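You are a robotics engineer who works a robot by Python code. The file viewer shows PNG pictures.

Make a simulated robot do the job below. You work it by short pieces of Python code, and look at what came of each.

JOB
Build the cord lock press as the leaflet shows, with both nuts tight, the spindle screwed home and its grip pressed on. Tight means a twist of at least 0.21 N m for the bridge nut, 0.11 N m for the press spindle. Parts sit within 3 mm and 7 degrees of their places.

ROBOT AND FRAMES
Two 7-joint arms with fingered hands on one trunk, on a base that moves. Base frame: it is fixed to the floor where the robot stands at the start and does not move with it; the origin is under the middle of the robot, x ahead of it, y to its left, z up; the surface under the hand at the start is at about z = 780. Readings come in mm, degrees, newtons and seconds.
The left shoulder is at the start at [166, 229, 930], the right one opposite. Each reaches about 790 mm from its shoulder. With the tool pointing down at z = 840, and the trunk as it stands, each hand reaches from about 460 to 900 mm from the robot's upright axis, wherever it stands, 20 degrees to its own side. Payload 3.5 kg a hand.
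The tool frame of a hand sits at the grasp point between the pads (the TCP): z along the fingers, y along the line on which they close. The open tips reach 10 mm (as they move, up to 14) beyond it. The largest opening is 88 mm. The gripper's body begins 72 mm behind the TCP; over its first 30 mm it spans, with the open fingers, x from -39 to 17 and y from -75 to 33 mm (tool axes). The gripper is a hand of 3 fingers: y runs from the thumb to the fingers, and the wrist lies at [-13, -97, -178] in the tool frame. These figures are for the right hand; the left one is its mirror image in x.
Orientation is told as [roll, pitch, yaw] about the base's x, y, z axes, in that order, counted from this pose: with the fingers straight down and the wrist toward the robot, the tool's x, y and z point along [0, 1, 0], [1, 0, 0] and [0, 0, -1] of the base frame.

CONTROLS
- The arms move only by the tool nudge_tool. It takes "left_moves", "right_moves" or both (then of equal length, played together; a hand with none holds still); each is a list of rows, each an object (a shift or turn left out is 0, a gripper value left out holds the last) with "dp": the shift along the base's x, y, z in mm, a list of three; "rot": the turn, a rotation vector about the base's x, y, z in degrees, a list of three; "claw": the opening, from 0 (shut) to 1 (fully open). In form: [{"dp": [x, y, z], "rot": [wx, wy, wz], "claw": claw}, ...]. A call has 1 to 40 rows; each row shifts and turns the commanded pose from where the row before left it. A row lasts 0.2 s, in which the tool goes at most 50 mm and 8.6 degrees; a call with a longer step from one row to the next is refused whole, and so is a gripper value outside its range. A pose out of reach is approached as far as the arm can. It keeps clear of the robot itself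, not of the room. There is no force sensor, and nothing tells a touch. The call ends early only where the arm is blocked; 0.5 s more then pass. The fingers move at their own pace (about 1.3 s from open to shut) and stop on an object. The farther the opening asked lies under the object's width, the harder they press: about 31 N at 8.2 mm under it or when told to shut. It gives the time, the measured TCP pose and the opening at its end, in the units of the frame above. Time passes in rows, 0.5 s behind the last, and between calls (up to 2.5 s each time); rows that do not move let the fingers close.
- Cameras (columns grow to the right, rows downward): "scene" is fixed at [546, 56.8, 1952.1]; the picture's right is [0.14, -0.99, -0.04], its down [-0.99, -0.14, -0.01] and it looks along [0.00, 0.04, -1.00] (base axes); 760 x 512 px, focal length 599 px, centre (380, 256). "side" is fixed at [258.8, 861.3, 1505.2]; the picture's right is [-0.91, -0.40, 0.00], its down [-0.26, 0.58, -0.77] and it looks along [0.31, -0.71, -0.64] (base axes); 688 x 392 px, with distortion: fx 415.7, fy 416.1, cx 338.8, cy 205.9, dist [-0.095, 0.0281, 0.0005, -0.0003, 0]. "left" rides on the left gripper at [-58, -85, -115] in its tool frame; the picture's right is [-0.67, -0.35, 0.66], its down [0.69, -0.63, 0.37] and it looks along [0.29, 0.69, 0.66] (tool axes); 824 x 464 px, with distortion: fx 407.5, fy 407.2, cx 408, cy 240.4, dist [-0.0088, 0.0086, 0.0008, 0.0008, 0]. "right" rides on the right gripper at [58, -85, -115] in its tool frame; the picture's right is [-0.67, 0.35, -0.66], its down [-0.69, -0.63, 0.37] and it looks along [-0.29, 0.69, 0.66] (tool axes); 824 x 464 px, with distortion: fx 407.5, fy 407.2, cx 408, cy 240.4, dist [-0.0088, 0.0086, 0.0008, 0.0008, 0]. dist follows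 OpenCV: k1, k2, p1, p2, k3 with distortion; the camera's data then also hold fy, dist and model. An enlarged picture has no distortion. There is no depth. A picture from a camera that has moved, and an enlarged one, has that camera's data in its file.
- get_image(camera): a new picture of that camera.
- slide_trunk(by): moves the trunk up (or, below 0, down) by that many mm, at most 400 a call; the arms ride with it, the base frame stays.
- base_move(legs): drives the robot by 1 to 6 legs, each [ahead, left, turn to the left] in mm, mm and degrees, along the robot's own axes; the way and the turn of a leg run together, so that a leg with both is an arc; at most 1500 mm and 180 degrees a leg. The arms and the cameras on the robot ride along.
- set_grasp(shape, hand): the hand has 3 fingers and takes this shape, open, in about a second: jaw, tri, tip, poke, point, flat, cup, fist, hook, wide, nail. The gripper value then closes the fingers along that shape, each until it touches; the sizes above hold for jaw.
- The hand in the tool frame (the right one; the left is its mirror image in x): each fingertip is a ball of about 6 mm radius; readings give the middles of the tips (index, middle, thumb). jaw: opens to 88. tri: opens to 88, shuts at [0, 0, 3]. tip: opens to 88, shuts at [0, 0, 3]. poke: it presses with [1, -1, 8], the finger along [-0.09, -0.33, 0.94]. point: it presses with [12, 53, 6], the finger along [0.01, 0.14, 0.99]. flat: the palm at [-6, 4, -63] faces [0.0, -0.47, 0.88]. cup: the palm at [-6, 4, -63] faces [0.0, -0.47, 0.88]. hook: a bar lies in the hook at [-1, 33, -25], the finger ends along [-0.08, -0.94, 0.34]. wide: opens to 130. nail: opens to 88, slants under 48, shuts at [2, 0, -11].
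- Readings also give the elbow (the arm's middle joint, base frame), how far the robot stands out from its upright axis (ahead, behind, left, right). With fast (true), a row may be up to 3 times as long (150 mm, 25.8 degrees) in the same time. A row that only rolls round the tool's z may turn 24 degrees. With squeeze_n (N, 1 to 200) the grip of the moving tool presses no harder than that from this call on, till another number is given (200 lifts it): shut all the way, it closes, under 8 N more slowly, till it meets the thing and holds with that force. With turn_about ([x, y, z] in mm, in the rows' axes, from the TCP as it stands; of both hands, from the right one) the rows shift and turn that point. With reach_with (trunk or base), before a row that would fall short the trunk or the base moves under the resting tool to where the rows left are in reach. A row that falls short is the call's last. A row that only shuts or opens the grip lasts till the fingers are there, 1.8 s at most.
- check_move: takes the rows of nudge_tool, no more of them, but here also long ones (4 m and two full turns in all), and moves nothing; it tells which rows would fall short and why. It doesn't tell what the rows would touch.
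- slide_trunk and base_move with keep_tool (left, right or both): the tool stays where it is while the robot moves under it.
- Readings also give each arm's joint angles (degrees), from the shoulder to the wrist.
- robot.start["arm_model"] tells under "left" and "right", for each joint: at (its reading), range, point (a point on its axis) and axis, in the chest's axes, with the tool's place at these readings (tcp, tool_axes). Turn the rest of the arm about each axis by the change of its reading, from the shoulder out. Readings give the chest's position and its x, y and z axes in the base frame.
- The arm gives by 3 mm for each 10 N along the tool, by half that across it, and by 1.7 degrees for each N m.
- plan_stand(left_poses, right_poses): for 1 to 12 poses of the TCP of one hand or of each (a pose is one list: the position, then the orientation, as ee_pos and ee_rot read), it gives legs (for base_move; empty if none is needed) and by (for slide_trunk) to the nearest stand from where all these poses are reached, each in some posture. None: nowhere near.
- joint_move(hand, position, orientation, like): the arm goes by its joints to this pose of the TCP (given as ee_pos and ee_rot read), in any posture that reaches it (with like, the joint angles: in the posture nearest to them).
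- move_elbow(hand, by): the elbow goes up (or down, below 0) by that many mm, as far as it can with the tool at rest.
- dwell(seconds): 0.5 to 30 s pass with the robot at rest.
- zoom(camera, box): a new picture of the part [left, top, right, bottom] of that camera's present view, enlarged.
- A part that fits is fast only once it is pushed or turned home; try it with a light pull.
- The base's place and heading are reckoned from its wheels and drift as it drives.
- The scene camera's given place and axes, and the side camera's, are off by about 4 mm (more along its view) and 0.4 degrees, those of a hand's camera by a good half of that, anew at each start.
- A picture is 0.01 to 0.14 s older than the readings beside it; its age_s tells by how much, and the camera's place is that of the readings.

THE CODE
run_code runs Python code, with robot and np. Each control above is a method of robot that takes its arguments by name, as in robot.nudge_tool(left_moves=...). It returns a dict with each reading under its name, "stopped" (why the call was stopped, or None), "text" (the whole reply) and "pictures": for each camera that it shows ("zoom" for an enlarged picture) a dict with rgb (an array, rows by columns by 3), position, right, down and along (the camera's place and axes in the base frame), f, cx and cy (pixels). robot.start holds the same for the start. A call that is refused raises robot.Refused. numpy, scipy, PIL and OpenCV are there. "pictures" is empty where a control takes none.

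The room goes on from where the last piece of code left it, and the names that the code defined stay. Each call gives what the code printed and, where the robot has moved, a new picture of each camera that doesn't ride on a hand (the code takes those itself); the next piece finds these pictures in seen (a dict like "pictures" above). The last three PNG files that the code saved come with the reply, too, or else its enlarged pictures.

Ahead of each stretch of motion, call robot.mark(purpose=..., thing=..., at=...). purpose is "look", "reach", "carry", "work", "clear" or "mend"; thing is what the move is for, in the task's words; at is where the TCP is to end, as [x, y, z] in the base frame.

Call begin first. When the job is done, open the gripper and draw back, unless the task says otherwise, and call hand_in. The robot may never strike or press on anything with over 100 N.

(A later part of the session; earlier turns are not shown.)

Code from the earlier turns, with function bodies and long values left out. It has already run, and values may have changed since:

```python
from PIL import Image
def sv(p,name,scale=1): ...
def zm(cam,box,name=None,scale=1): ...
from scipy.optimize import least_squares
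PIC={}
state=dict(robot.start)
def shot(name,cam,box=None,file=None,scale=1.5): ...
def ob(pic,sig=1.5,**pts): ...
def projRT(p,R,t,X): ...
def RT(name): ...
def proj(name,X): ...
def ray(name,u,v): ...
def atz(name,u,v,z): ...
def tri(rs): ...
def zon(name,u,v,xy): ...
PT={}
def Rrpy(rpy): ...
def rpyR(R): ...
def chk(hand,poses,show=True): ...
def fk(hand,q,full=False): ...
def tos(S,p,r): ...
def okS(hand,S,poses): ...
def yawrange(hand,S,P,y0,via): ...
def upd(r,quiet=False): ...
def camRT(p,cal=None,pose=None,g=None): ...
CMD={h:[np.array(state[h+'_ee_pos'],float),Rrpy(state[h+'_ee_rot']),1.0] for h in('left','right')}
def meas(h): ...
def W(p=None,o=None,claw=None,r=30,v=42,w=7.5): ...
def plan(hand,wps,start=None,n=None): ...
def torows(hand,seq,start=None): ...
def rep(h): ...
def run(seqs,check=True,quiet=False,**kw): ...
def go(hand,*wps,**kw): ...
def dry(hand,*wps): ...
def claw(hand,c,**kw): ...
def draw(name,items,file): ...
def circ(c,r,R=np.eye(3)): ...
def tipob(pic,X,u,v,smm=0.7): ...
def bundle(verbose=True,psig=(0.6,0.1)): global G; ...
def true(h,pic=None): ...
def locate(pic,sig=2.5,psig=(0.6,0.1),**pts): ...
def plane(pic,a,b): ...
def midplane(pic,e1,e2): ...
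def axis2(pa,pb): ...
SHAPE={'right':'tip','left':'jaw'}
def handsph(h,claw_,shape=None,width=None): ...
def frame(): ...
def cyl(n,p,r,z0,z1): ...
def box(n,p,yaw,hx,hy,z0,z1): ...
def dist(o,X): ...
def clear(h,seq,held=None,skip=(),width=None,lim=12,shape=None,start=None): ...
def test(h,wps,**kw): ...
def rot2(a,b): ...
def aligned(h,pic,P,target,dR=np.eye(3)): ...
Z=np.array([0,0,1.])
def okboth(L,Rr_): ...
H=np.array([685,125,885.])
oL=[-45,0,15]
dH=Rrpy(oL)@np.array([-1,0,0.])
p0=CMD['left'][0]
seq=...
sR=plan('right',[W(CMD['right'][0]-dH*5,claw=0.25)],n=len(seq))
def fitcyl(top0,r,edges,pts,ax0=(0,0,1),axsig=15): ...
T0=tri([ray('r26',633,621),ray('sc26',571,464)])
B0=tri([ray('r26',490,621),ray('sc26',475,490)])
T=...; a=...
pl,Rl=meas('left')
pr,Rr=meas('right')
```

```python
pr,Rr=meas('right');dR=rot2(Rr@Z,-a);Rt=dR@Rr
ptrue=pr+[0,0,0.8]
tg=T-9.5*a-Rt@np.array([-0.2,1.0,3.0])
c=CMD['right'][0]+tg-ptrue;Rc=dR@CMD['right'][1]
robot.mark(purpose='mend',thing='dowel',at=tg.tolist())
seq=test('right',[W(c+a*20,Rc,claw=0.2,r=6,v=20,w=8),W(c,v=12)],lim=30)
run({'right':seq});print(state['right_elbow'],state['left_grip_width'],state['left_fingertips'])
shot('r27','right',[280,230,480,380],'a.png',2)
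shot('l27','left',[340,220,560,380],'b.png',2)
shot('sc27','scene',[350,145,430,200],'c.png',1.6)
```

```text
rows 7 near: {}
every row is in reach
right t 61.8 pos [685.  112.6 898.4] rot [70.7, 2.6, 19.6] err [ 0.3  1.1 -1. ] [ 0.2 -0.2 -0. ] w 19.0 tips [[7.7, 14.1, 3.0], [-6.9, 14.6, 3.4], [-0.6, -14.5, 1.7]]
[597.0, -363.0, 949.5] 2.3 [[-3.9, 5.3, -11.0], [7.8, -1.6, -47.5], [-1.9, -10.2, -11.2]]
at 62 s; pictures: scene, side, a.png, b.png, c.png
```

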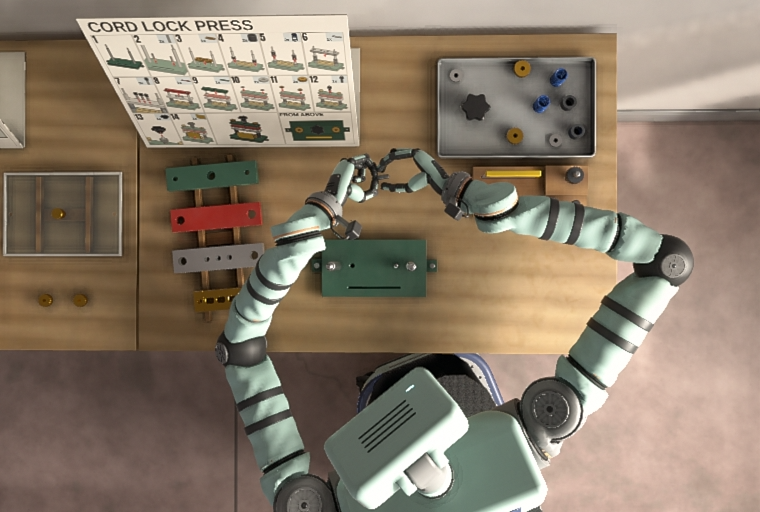

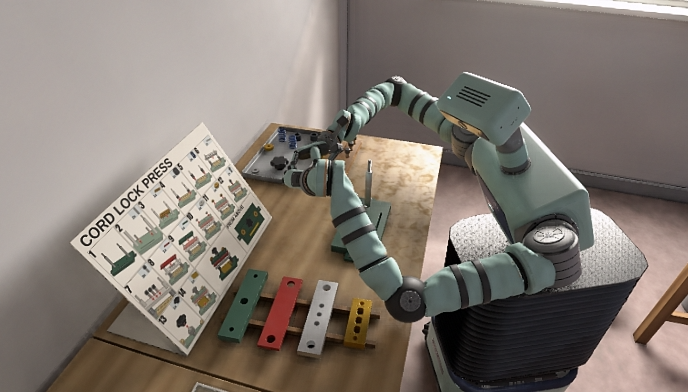

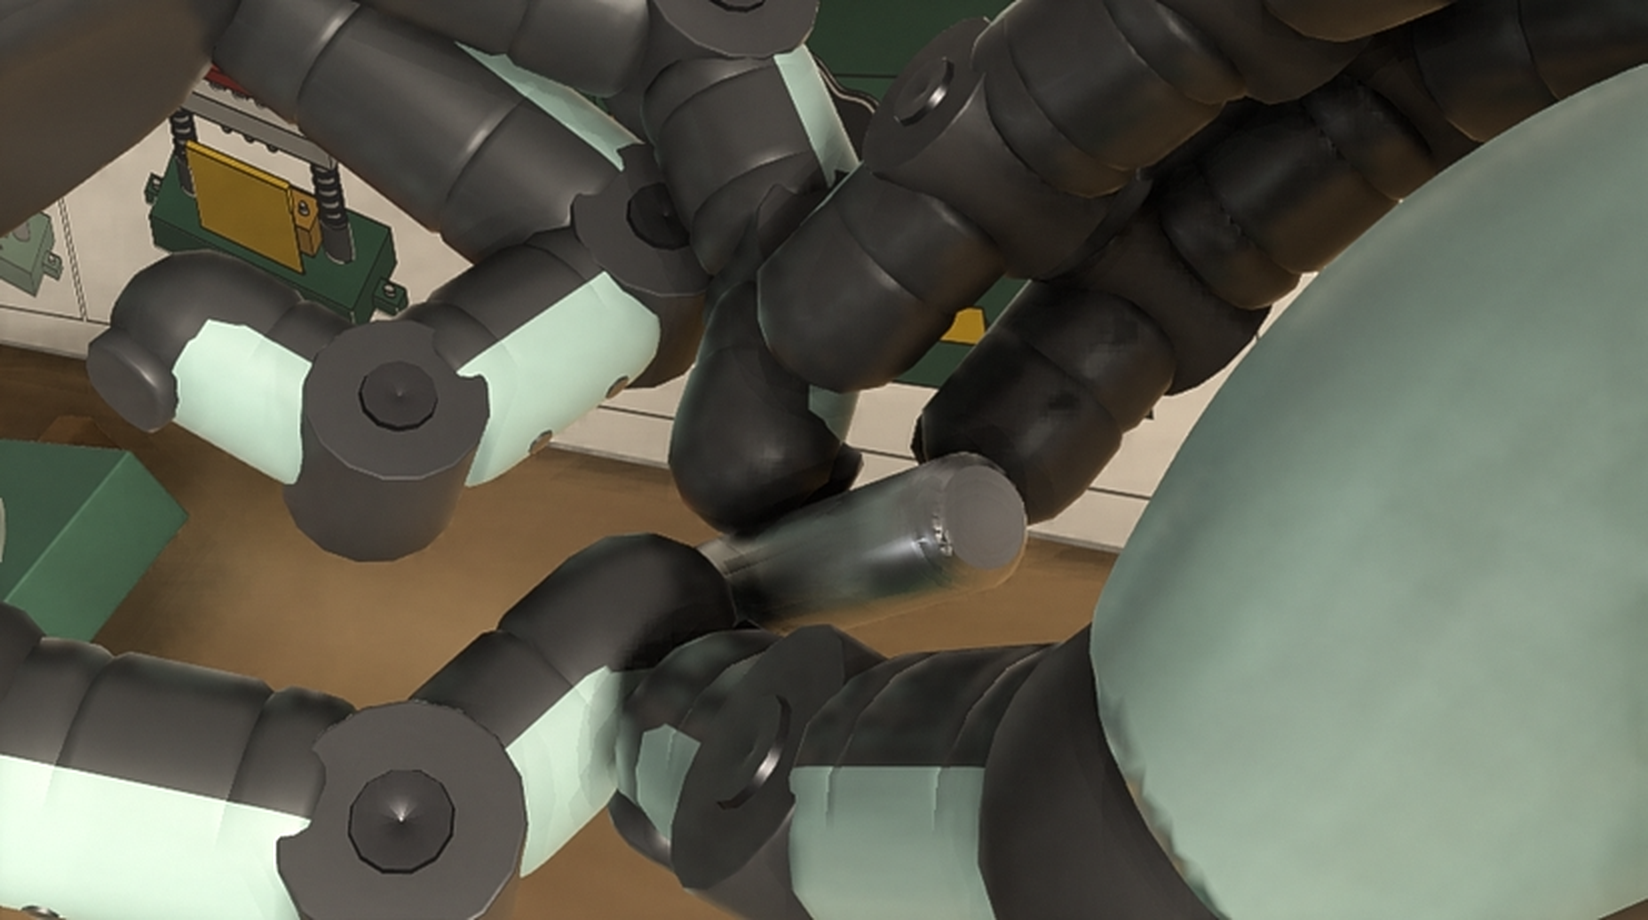

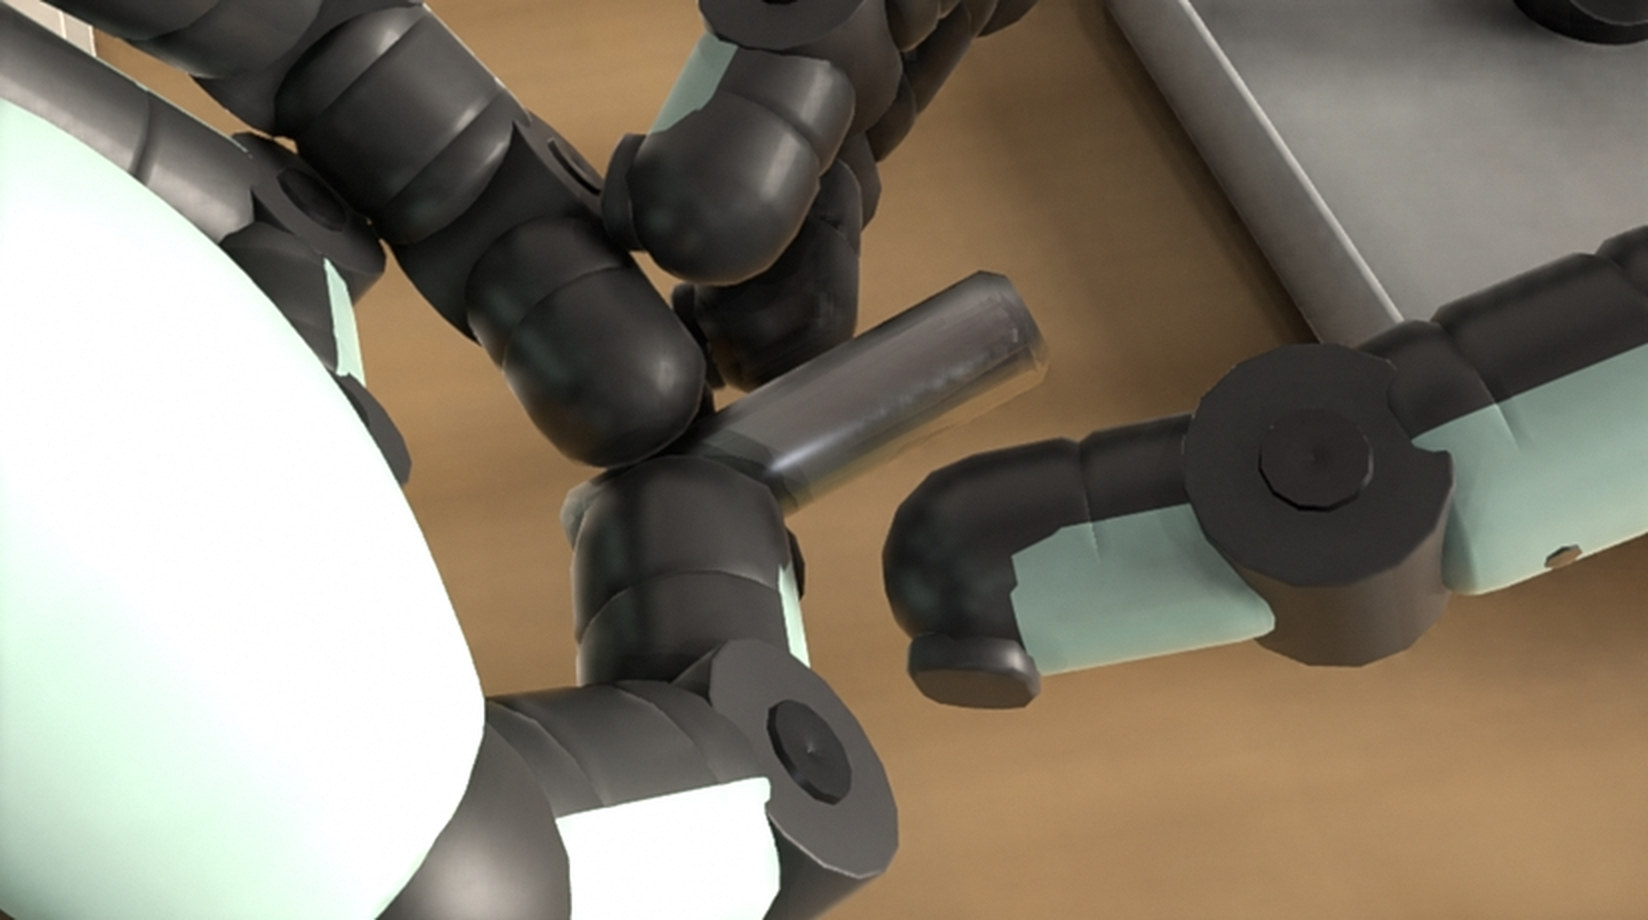

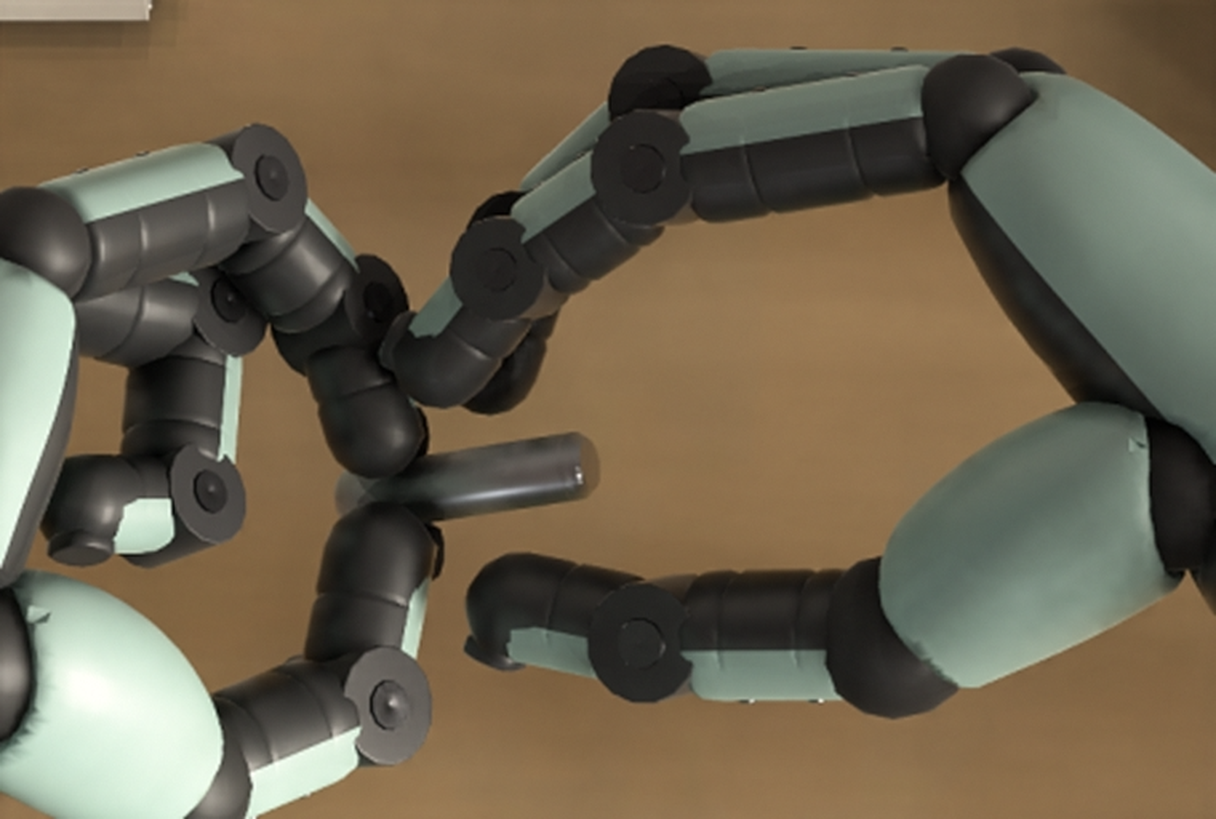

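```python
T,a=fitcyl(T,4,[('r27',760,522,5),('r27',950,457,5),('r27',800,622,5),('r27',1000,578,8),('sc27',430,455,3),('sc27',570,433,3),('sc27',440,520,3),('sc27',580,498,3),('l27',720,405,8),('l27',975,274,8),('l27',800,509,8),('l27',1035,385,8)],[('r27',986,517,0,4),('sc27',587,463,0,4)],ax0=a)
pr,Rr=meas('right');print('in right tool',Rr.T@(T-pr),Rr.T@a,[ (Rr.T@(T-s*a-pr)).round(1) for s in(9,11)])
print(proj('sc27',[pr+Rr@np.array(t) for t in state['right_fingertips']]),proj('l27',[pr+Rr@np.array(t) for t in state['right_fingertips']]))
print('idx',Rr.T@(tri([ray('sc27',440,361),ray('l27',716,198),ray('r27',838,312)])-pr),'thumb',Rr.T@(tri([ray('sc27',517,602),ray('l27',968,560)])-pr),'mid',Rr.T@(tri([ray('sc27',494,368),ray('l27',770,320),ray('r27',1005,445)])-pr))
```

```text
top [687.18 102.74 901.11] axis [ 0.245 -0.914  0.325] tilt xy [ 37.  -70.4] sd [0.19 0.37 0.39] [1.4 1.1] res [-1.1  0.2 -3.4 -1.5  0.2 -0.7 -1.  -0.2 -2.3 -2.7  2.3  2.3 -0.8  1.2  1.4 -0.3]
in right tool [ -0.80694491  -1.37554964 -10.33095574] [-0.00865179 -0.09050079 -0.9958588 ] [array([-0.7, -0.6, -1.4]), array([-0.7, -0.4,  0.6])]
[[437.02682393 354.81531647]
 [478.76455659 365.97662493]
 [520.7098628  595.2825647 ]] [[698.32540769 175.95542125]
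 [750.12426613 304.94726358]
 [981.34312894 540.90061559]]
idx [ 7.50620498 12.96299229  2.83572876] thumb [ -1.38215264 -14.8302419    2.76989468] mid [-7.44092642 13.92113059  2.28751691]
at 62 s; pictures: none, as the robot has not moved
```

```python
Rc=CMD['right'][1];c=CMD['right'][0]+Rc@np.array([-0.4,-1.2,-3.3])
run({'right':[(c,Rc,0.15),(c,Rc,0.15),(c,Rc,0.0)]},squeeze_n=10);print(state['left_grip_width'],state['left_fingertips'])
shot('r28','right',[280,230,480,380],'a.png',2)
shot('sc28','scene',[350,145,430,200],'c.png',1.6)
```

```text
right t 64.3 pos [684.7 109.8 899.1] rot [70.7, 2.7, 19.6] err [ 0.   1.8 -1.1] [ 0.2 -0.1 -0. ] w 4.1 tips [[6.8, 1.2, 2.4], [-8.3, 8.0, 3.0], [0.7, -4.8, 0.9]]
2.3 [[-3.9, 5.3, -11.0], [7.8, -1.6, -47.5], [-2.6, -10.2, -10.9]]
at 64 s; pictures: scene, side, a.png, c.png
```

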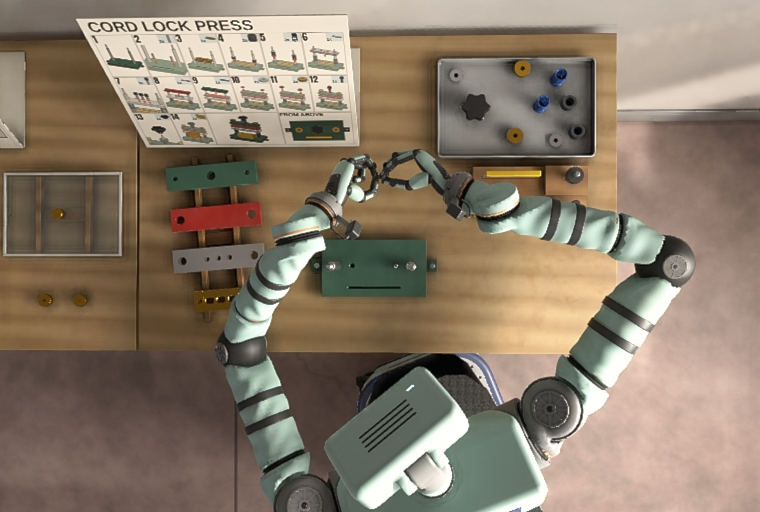

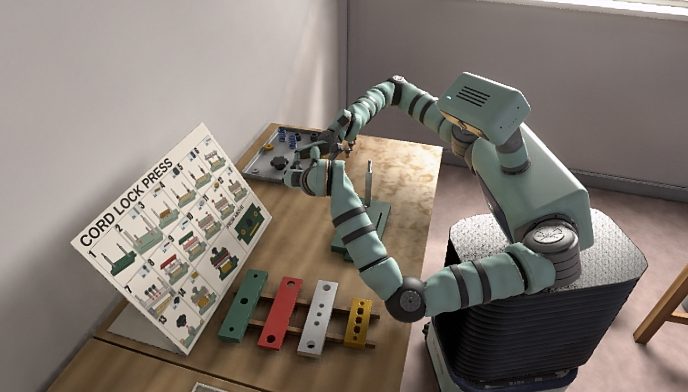

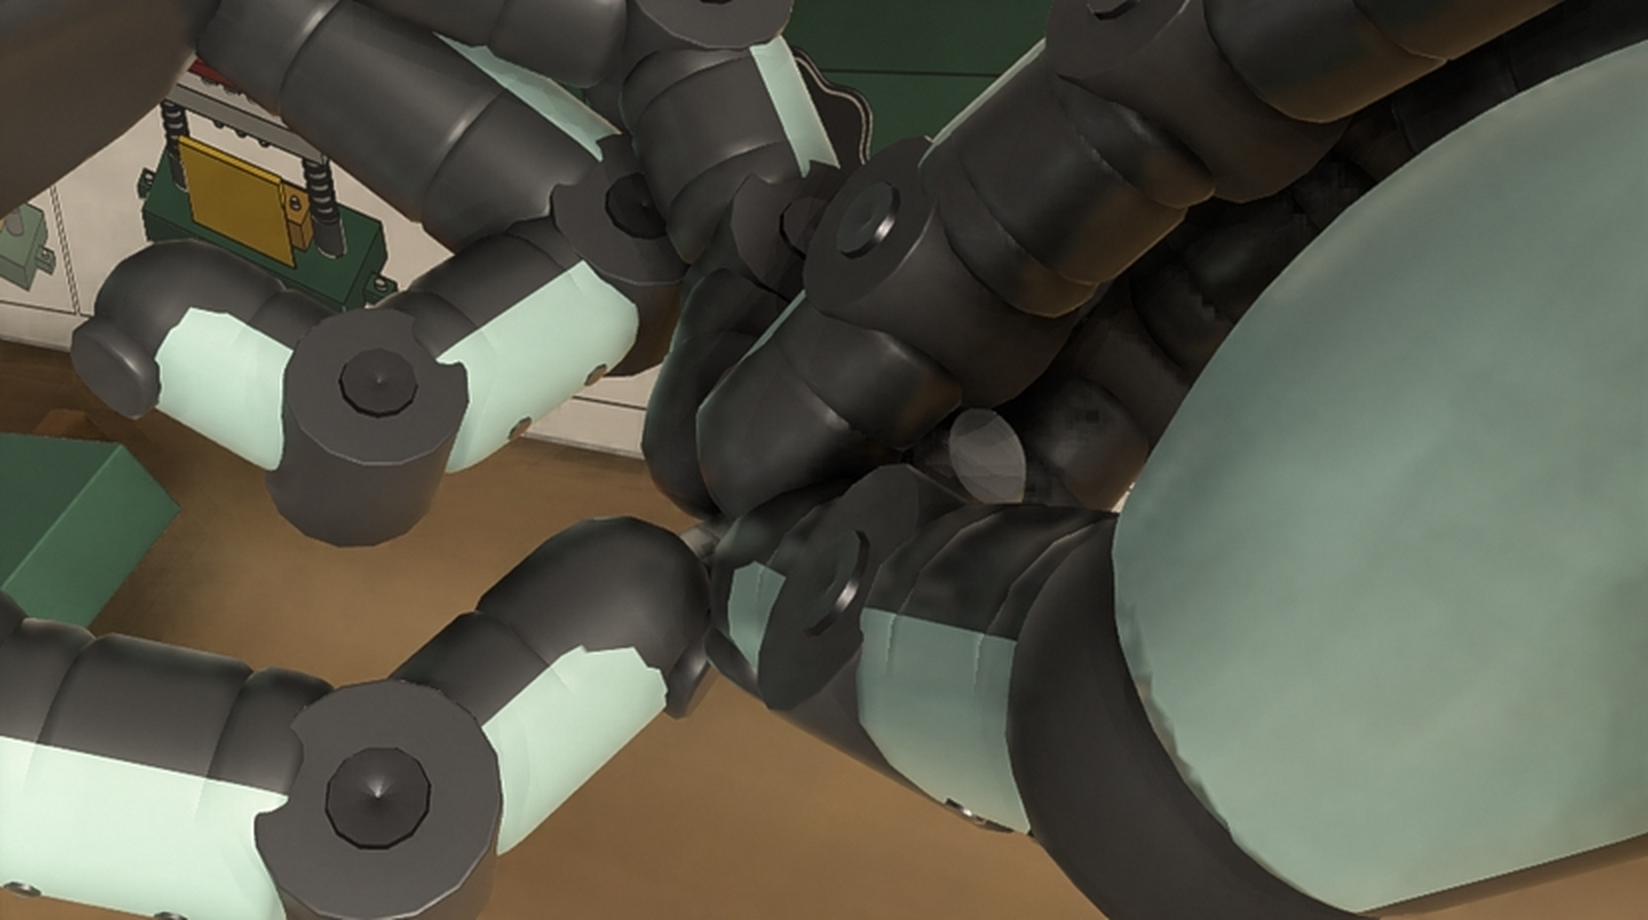

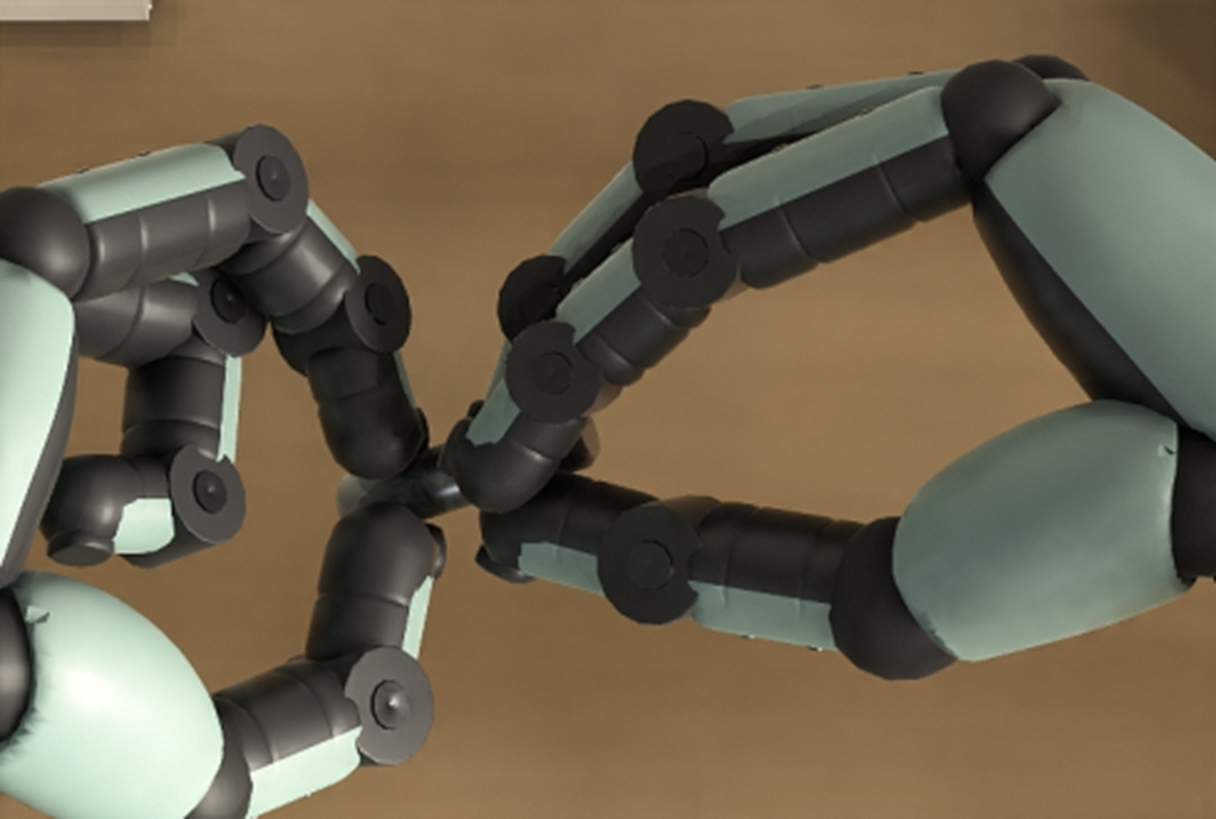

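```python
p=shot('l28','left',[390,245,510,335],None,2)
im=np.asarray(p['rgb']).astype(float);Image.fromarray(np.clip(255*(im/255)**0.6,0,255).astype('uint8')).resize((im.shape[1]*2,im.shape[0]*2),Image.LANCZOS).save('a.png')
def bright(name,file,g=0.6):
    p=PIC[name];im=np.asarray(p['rgb']).astype(float);s=p['scale']
    Image.fromarray(np.clip(255*(im/255)**g,0,255).astype('uint8')).resize((int(im.shape[1]*s),int(im.shape[0]*s)),Image.LANCZOS).save(file)
shot('sd28','side',[285,150,345,195],None,2);bright('sd28','b.png',0.7)
```

```text
at 64 s; pictures: a.png, b.png
```

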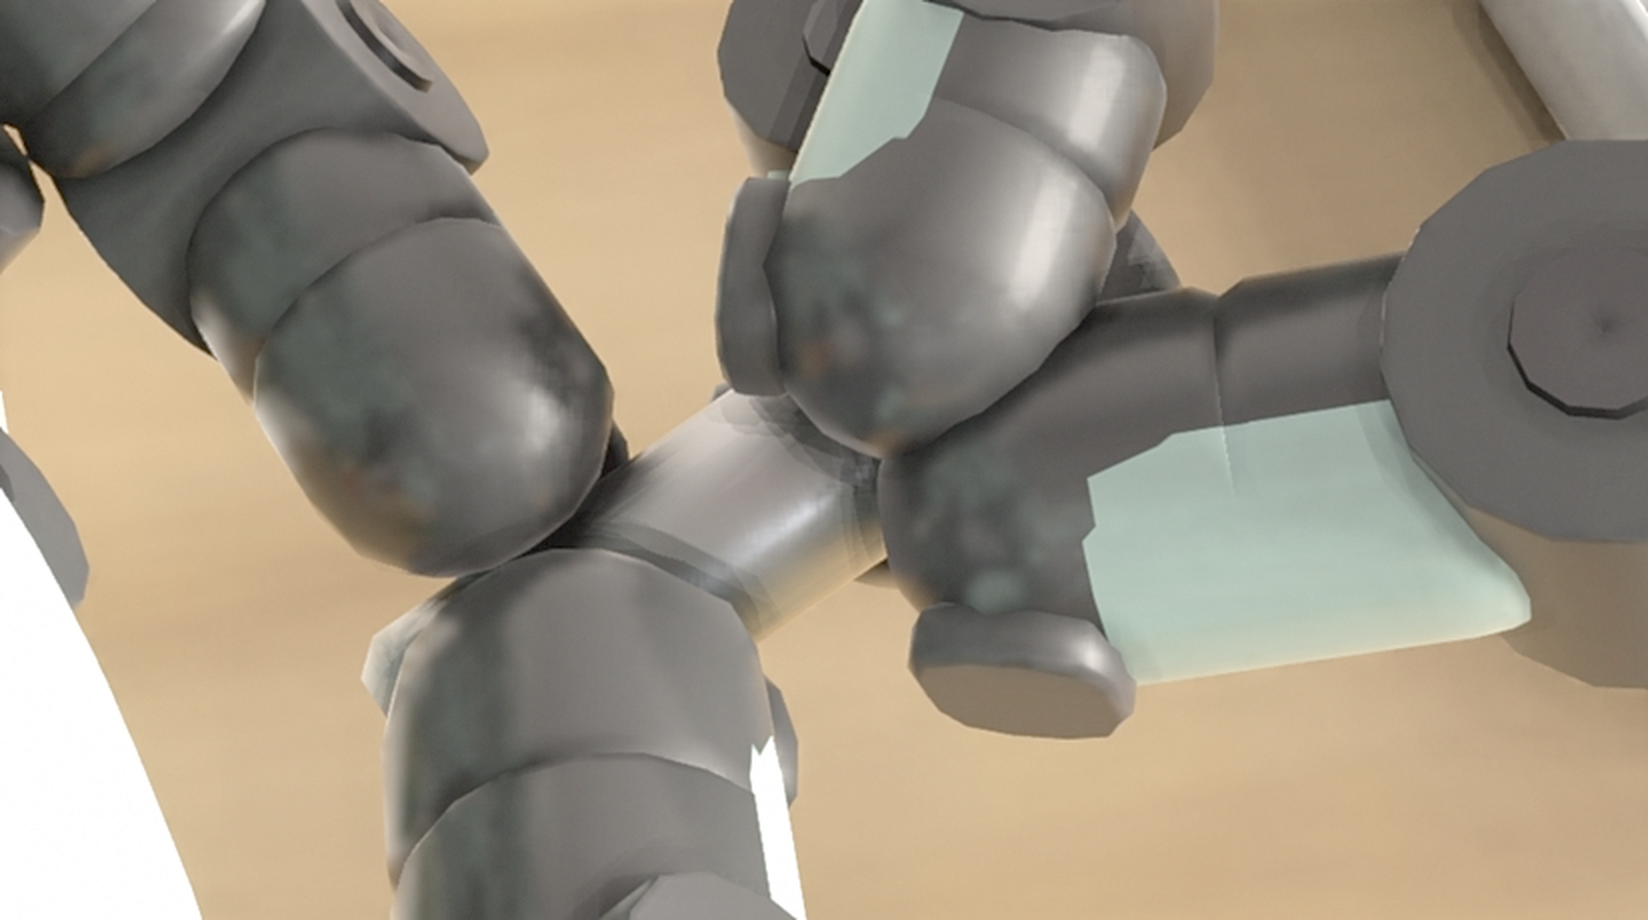

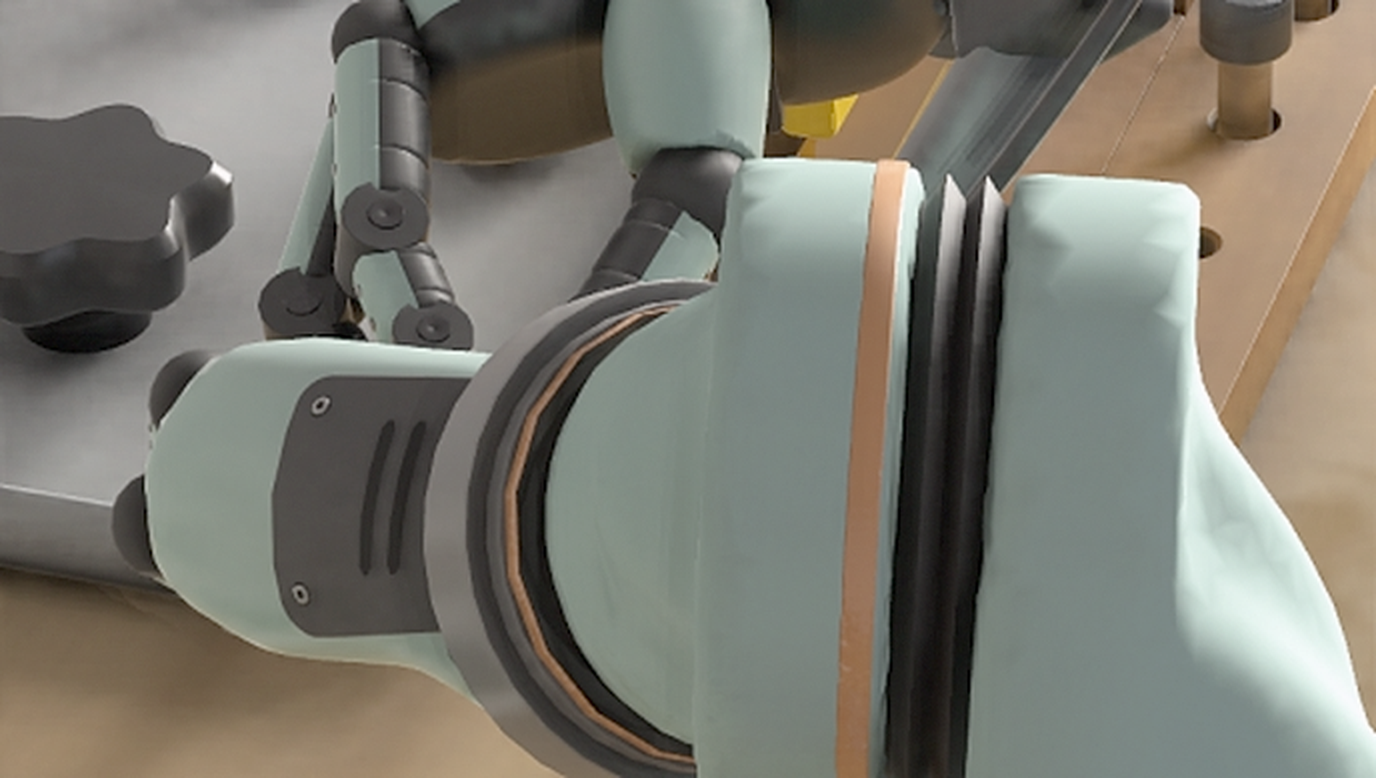

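```python
Rc=CMD['right'][1];c=CMD['right'][0]+Rc@np.array([0,0,-3.5])
go('right',W(c,v=2));print(state['left_grip_width'],state['left_fingertips'])
shot('r29','right',[280,230,480,380],None,2);bright('r29','a.png')
shot('l29','left',[390,245,510,335],None,2);bright('l29','b.png')
shot('sc29','scene',[350,145,430,200],None,1.6);bright('sc29','c.png',0.7)
```

```text
right t 65.3 pos [685.5 107.5 900.1] rot [70.7, 2.7, 19.6] err [-0.4  2.6 -1.2] [ 0.2 -0.1 -0. ] w 2.7 tips [[7.2, 3.1, 2.2], [-8.3, 8.0, 3.0], [0.7, -4.8, 0.9]]
2.2 [[-3.9, 5.3, -11.0], [7.8, -1.6, -47.5], [-2.6, -10.2, -10.9]]
at 65 s; pictures: scene, side, a.png, b.png, c.png
```

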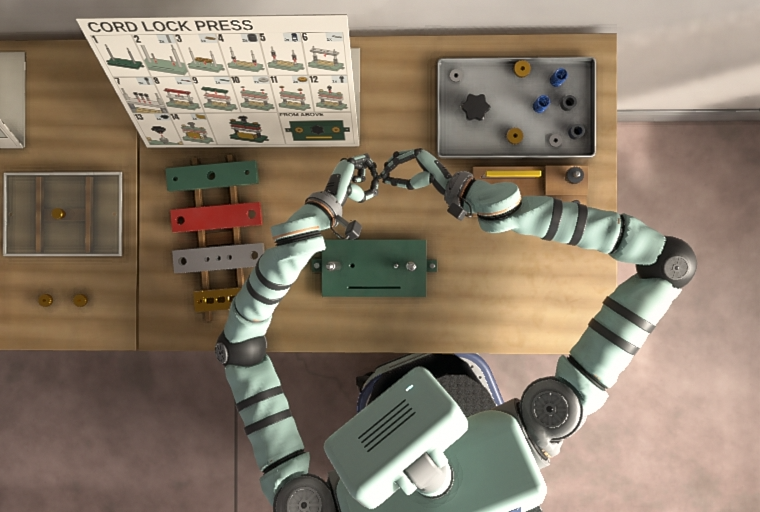

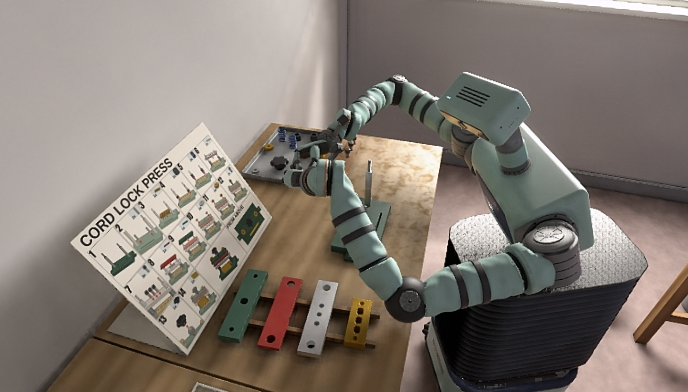

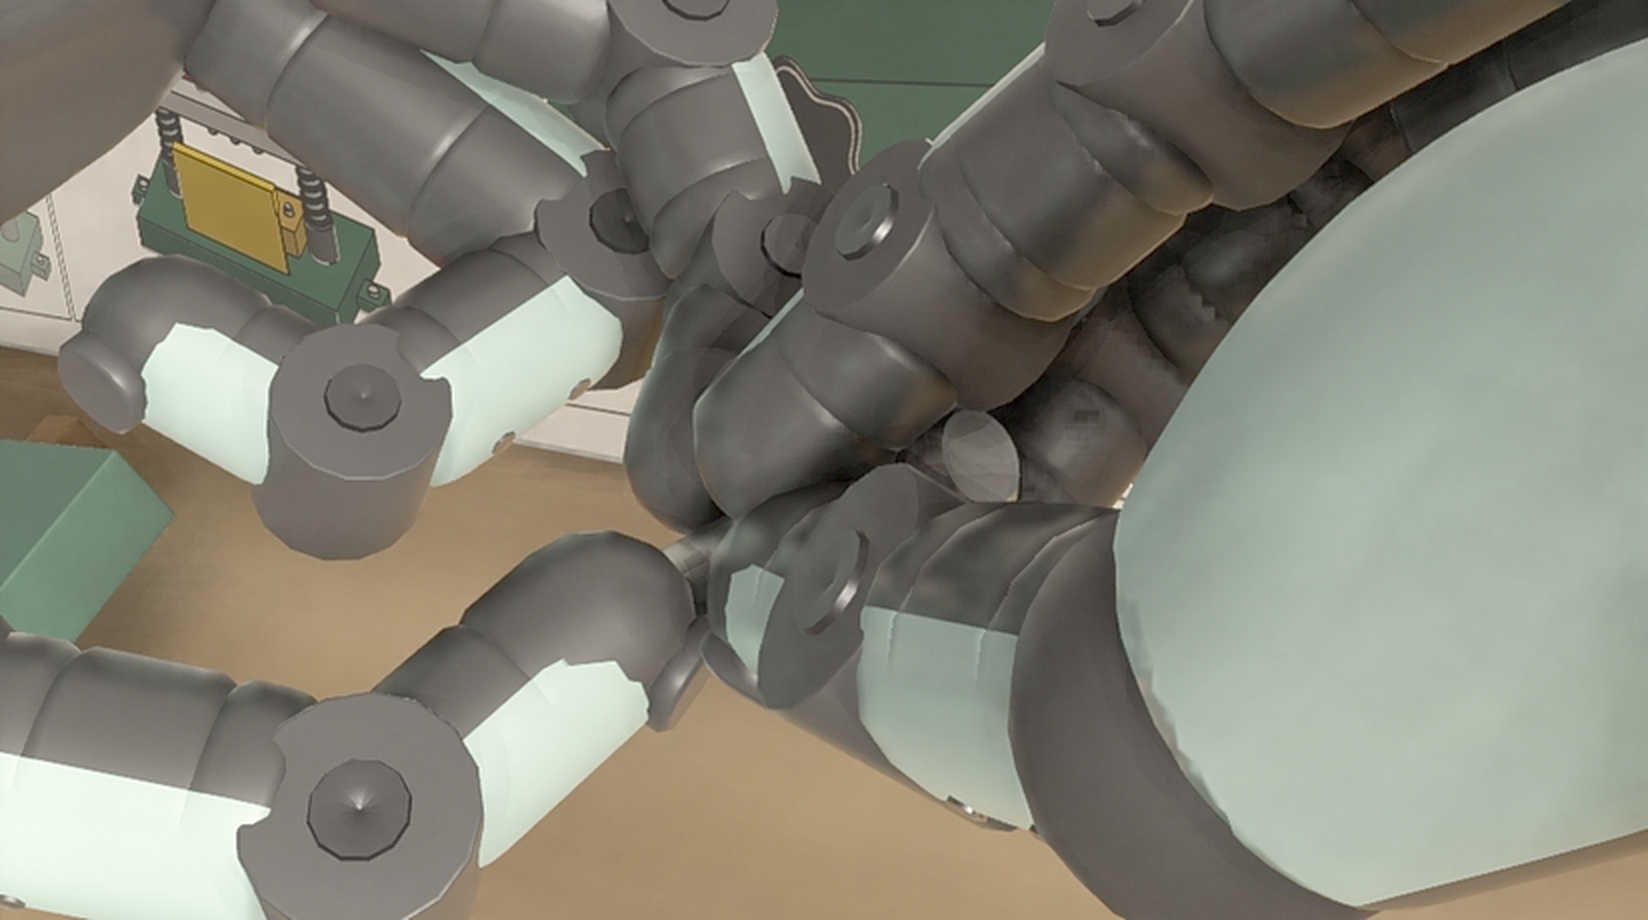

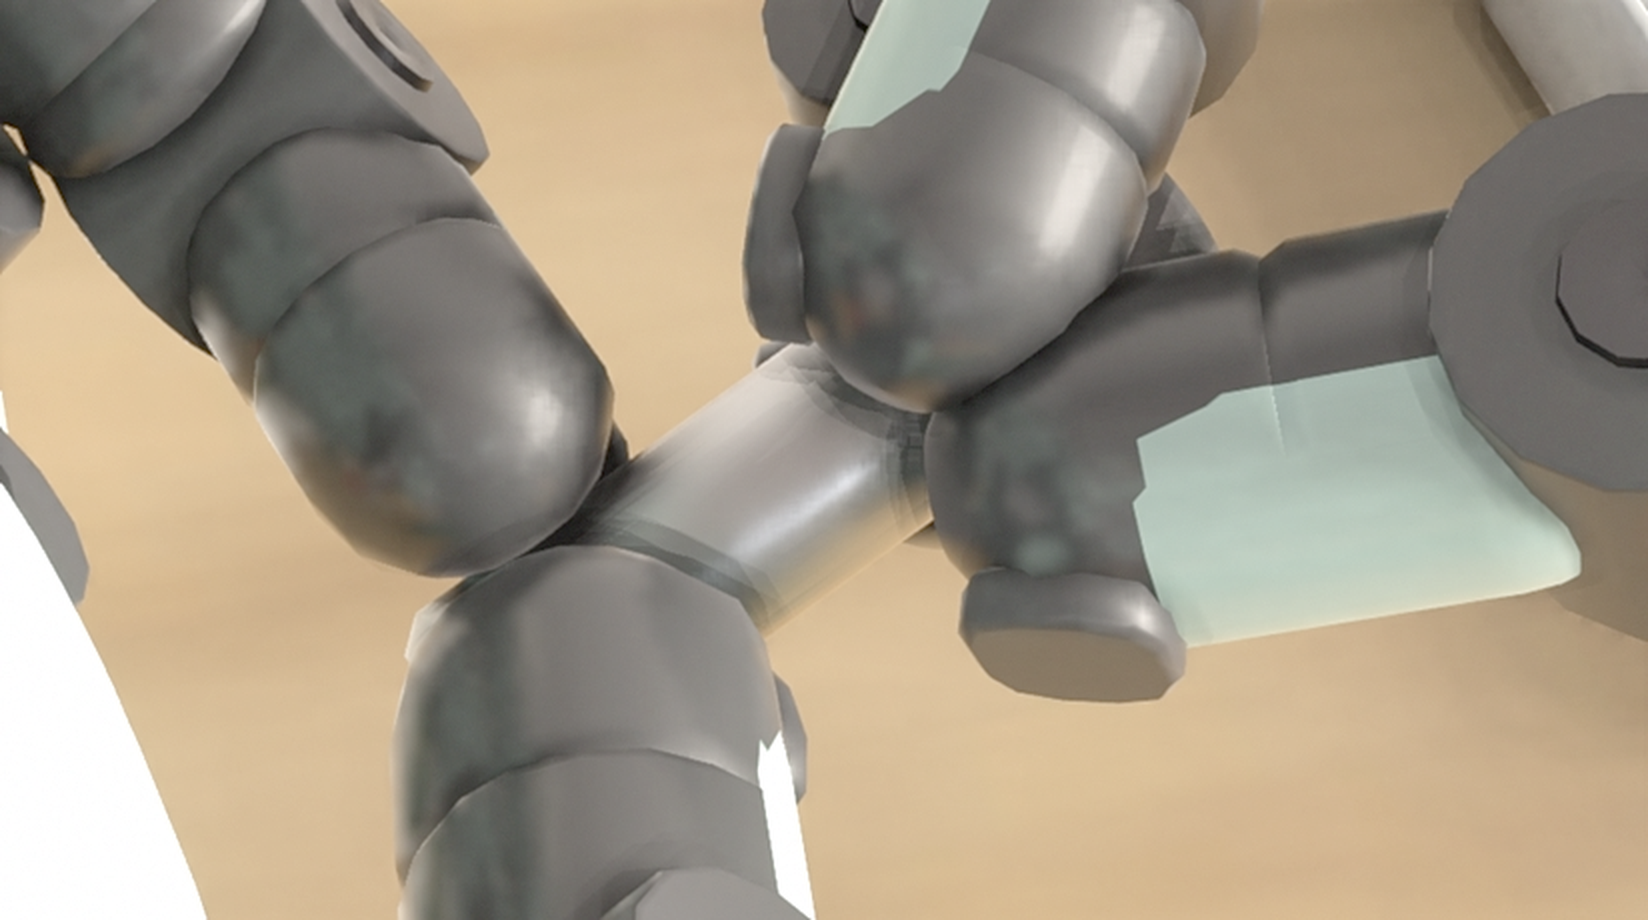

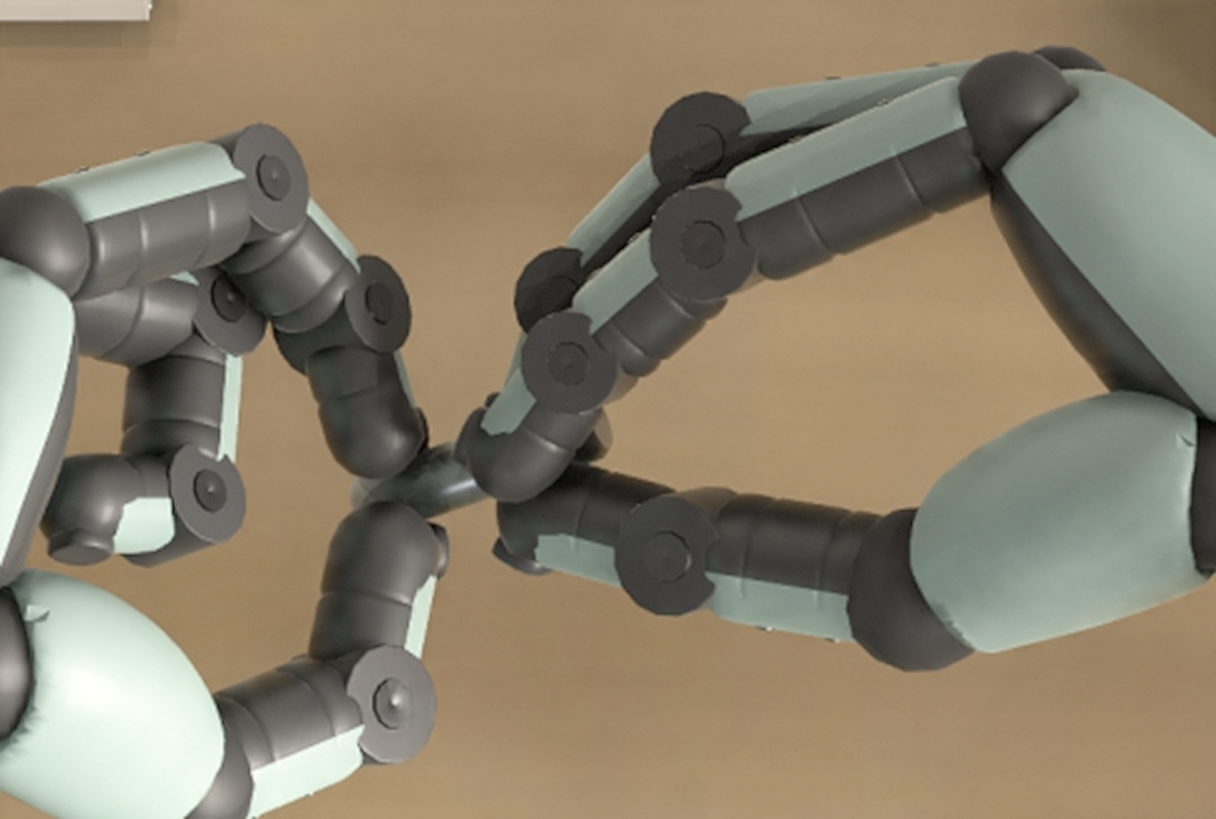

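```python
pL,RL,_=CMD['left'];pR,RR,_=CMD['right']
NC=(PT['BL']+PT['BR'])/2;NY=np.degrees(np.arctan2(*(PT['BL']-PT['BR'])[1::-1]))-90;print(NC,NY)
sL=[(pL,RL,0.22)]+plan('left',[W(pL+RL@np.array([6,0,-35]),v=14,r=12),W([620,270,960],[-22,0,15],r=50),W([450,370,900],[0,0,NY],r=40),W(NC+[0,0,50],claw=0.5,v=25)],start=(pL,RL,0.22))
o=[8,0,25];Rr=Rrpy(o);hov=PT['hL']+[0,0,33]-Rr@np.array([-0.5,2.5,2.5])
sR=[(pR,RR,0.0)]*4+plan('right',[W([650,85,945],[40,0,22],v=28,r=40),W([590,105,945],o,v=30,r=30),W(hov+[22,-10,85],v=28,r=30),W(hov+[3,-4,35],v=22,r=15),W(hov,v=14)])
clear('left',sL,lim=25);clear('right',sR,lim=25,width=6)
n=max(len(sL),len(sR));print(robot.check_move(left_moves=torows('left',sL+[sL[-1]]*(n-len(sL))),right_moves=torows('right',sR+[sR[-1]]*(n-len(sR))))['text'])
def handdist(sL,sR):
    best=(1e9,)
    for k in range(max(len(sL),len(sR))):
        a=sL[min(k,len(sL)-1)];b=sR[min(k,len(sR)-1)]
        Pa,ra,na=handsph('left',a[2]);Pb,rb,nb=handsph('right',b[2])
        D=np.linalg.norm((a[0]+Pa@a[1].T)[:,None]-(b[0]+Pb@b[1].T)[None],axis=2)-ra[:,None]-rb[None]
        i,j=np.unravel_index(D.argmin(),D.shape)
        if k>4 and D[i,j]<best[0]:best=(round(D[i,j]),k,na[i],nb[j])
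    print('hands',best)
handdist(sL,sR)
```

```text
[419.72913063 393.70136113 807.7851385 ] 13.19461808196283
rows 16 near: {}
rows 22 near: {'colL': (7.3, 'index', 21), 'studL': (17.1, 'palm', 21)}
every row is in reach
left fingertips at the last pose, as now bent (base frame): [[426.0, 390.0, 869.0], [416.0, 399.0, 906.0], [411.0, 388.0, 869.0]]
right fingertips at the last pose, as now bent (base frame): [[517.0, 160.0, 833.0], [528.0, 149.0, 830.0], [513.0, 151.0, 833.0]]
hands (92, 5, 'thumb', 'index')
at 65 s; pictures: scene, side
```

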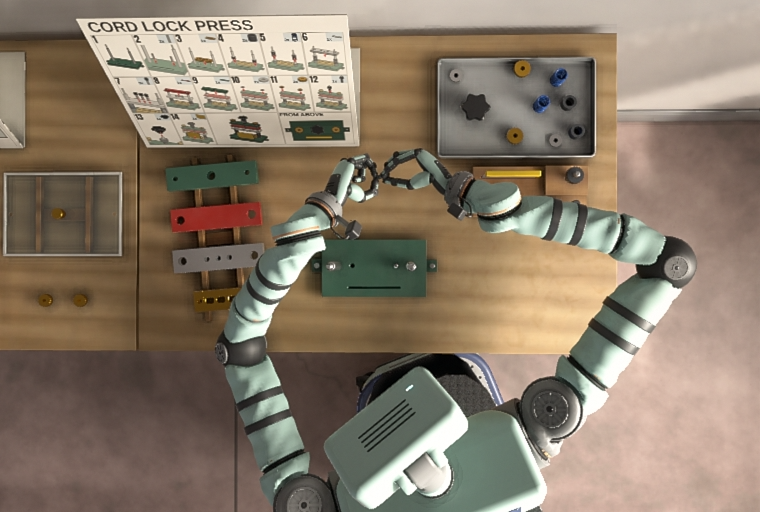

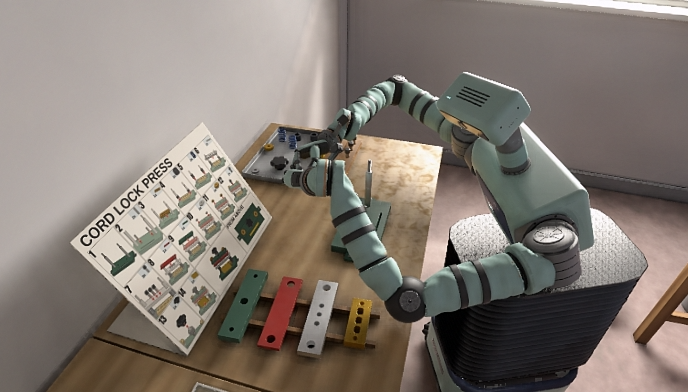

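```python
robot.mark(purpose='mend',thing='dowel',at=(pL+RL@np.array([6,0,-25])).tolist())
run({'left':[(pL,RL,0.25)]+plan('left',[W(pL+RL@np.array([6,0,-25]),v=12)],start=(pL,RL,0.25))},squeeze_n=200);print(state['right_grip_width'],state['right_fingertips'],state['left_elbow'])
shot('r30','right',[300,250,460,370],None,2);bright('r30','a.png')
shot('l30','left',[400,260,560,380],None,2);bright('l30','b.png')
shot('sc30','scene',[355,150,415,195],None,1.6);bright('sc30','c.png',0.7)
```

```text
left t 67.6 pos [679.7 144.1 899. ] rot [-44.7, -0.1, 14.9] err [ 0.4 -2.1  0.6] [ 0.3 -0.  -0.1] w 22.7 tips [[-2.0, 17.1, -11.5], [7.0, -3.3, -40.5], [-2.5, -18.2, -12.4]]
2.9 [[7.1, 3.4, 3.2], [-8.3, 8.0, 3.0], [0.1, -4.0, 1.3]] [332.0, 344.8, 854.7]
at 68 s; pictures: scene, side, a.png, b.png, c.png
```

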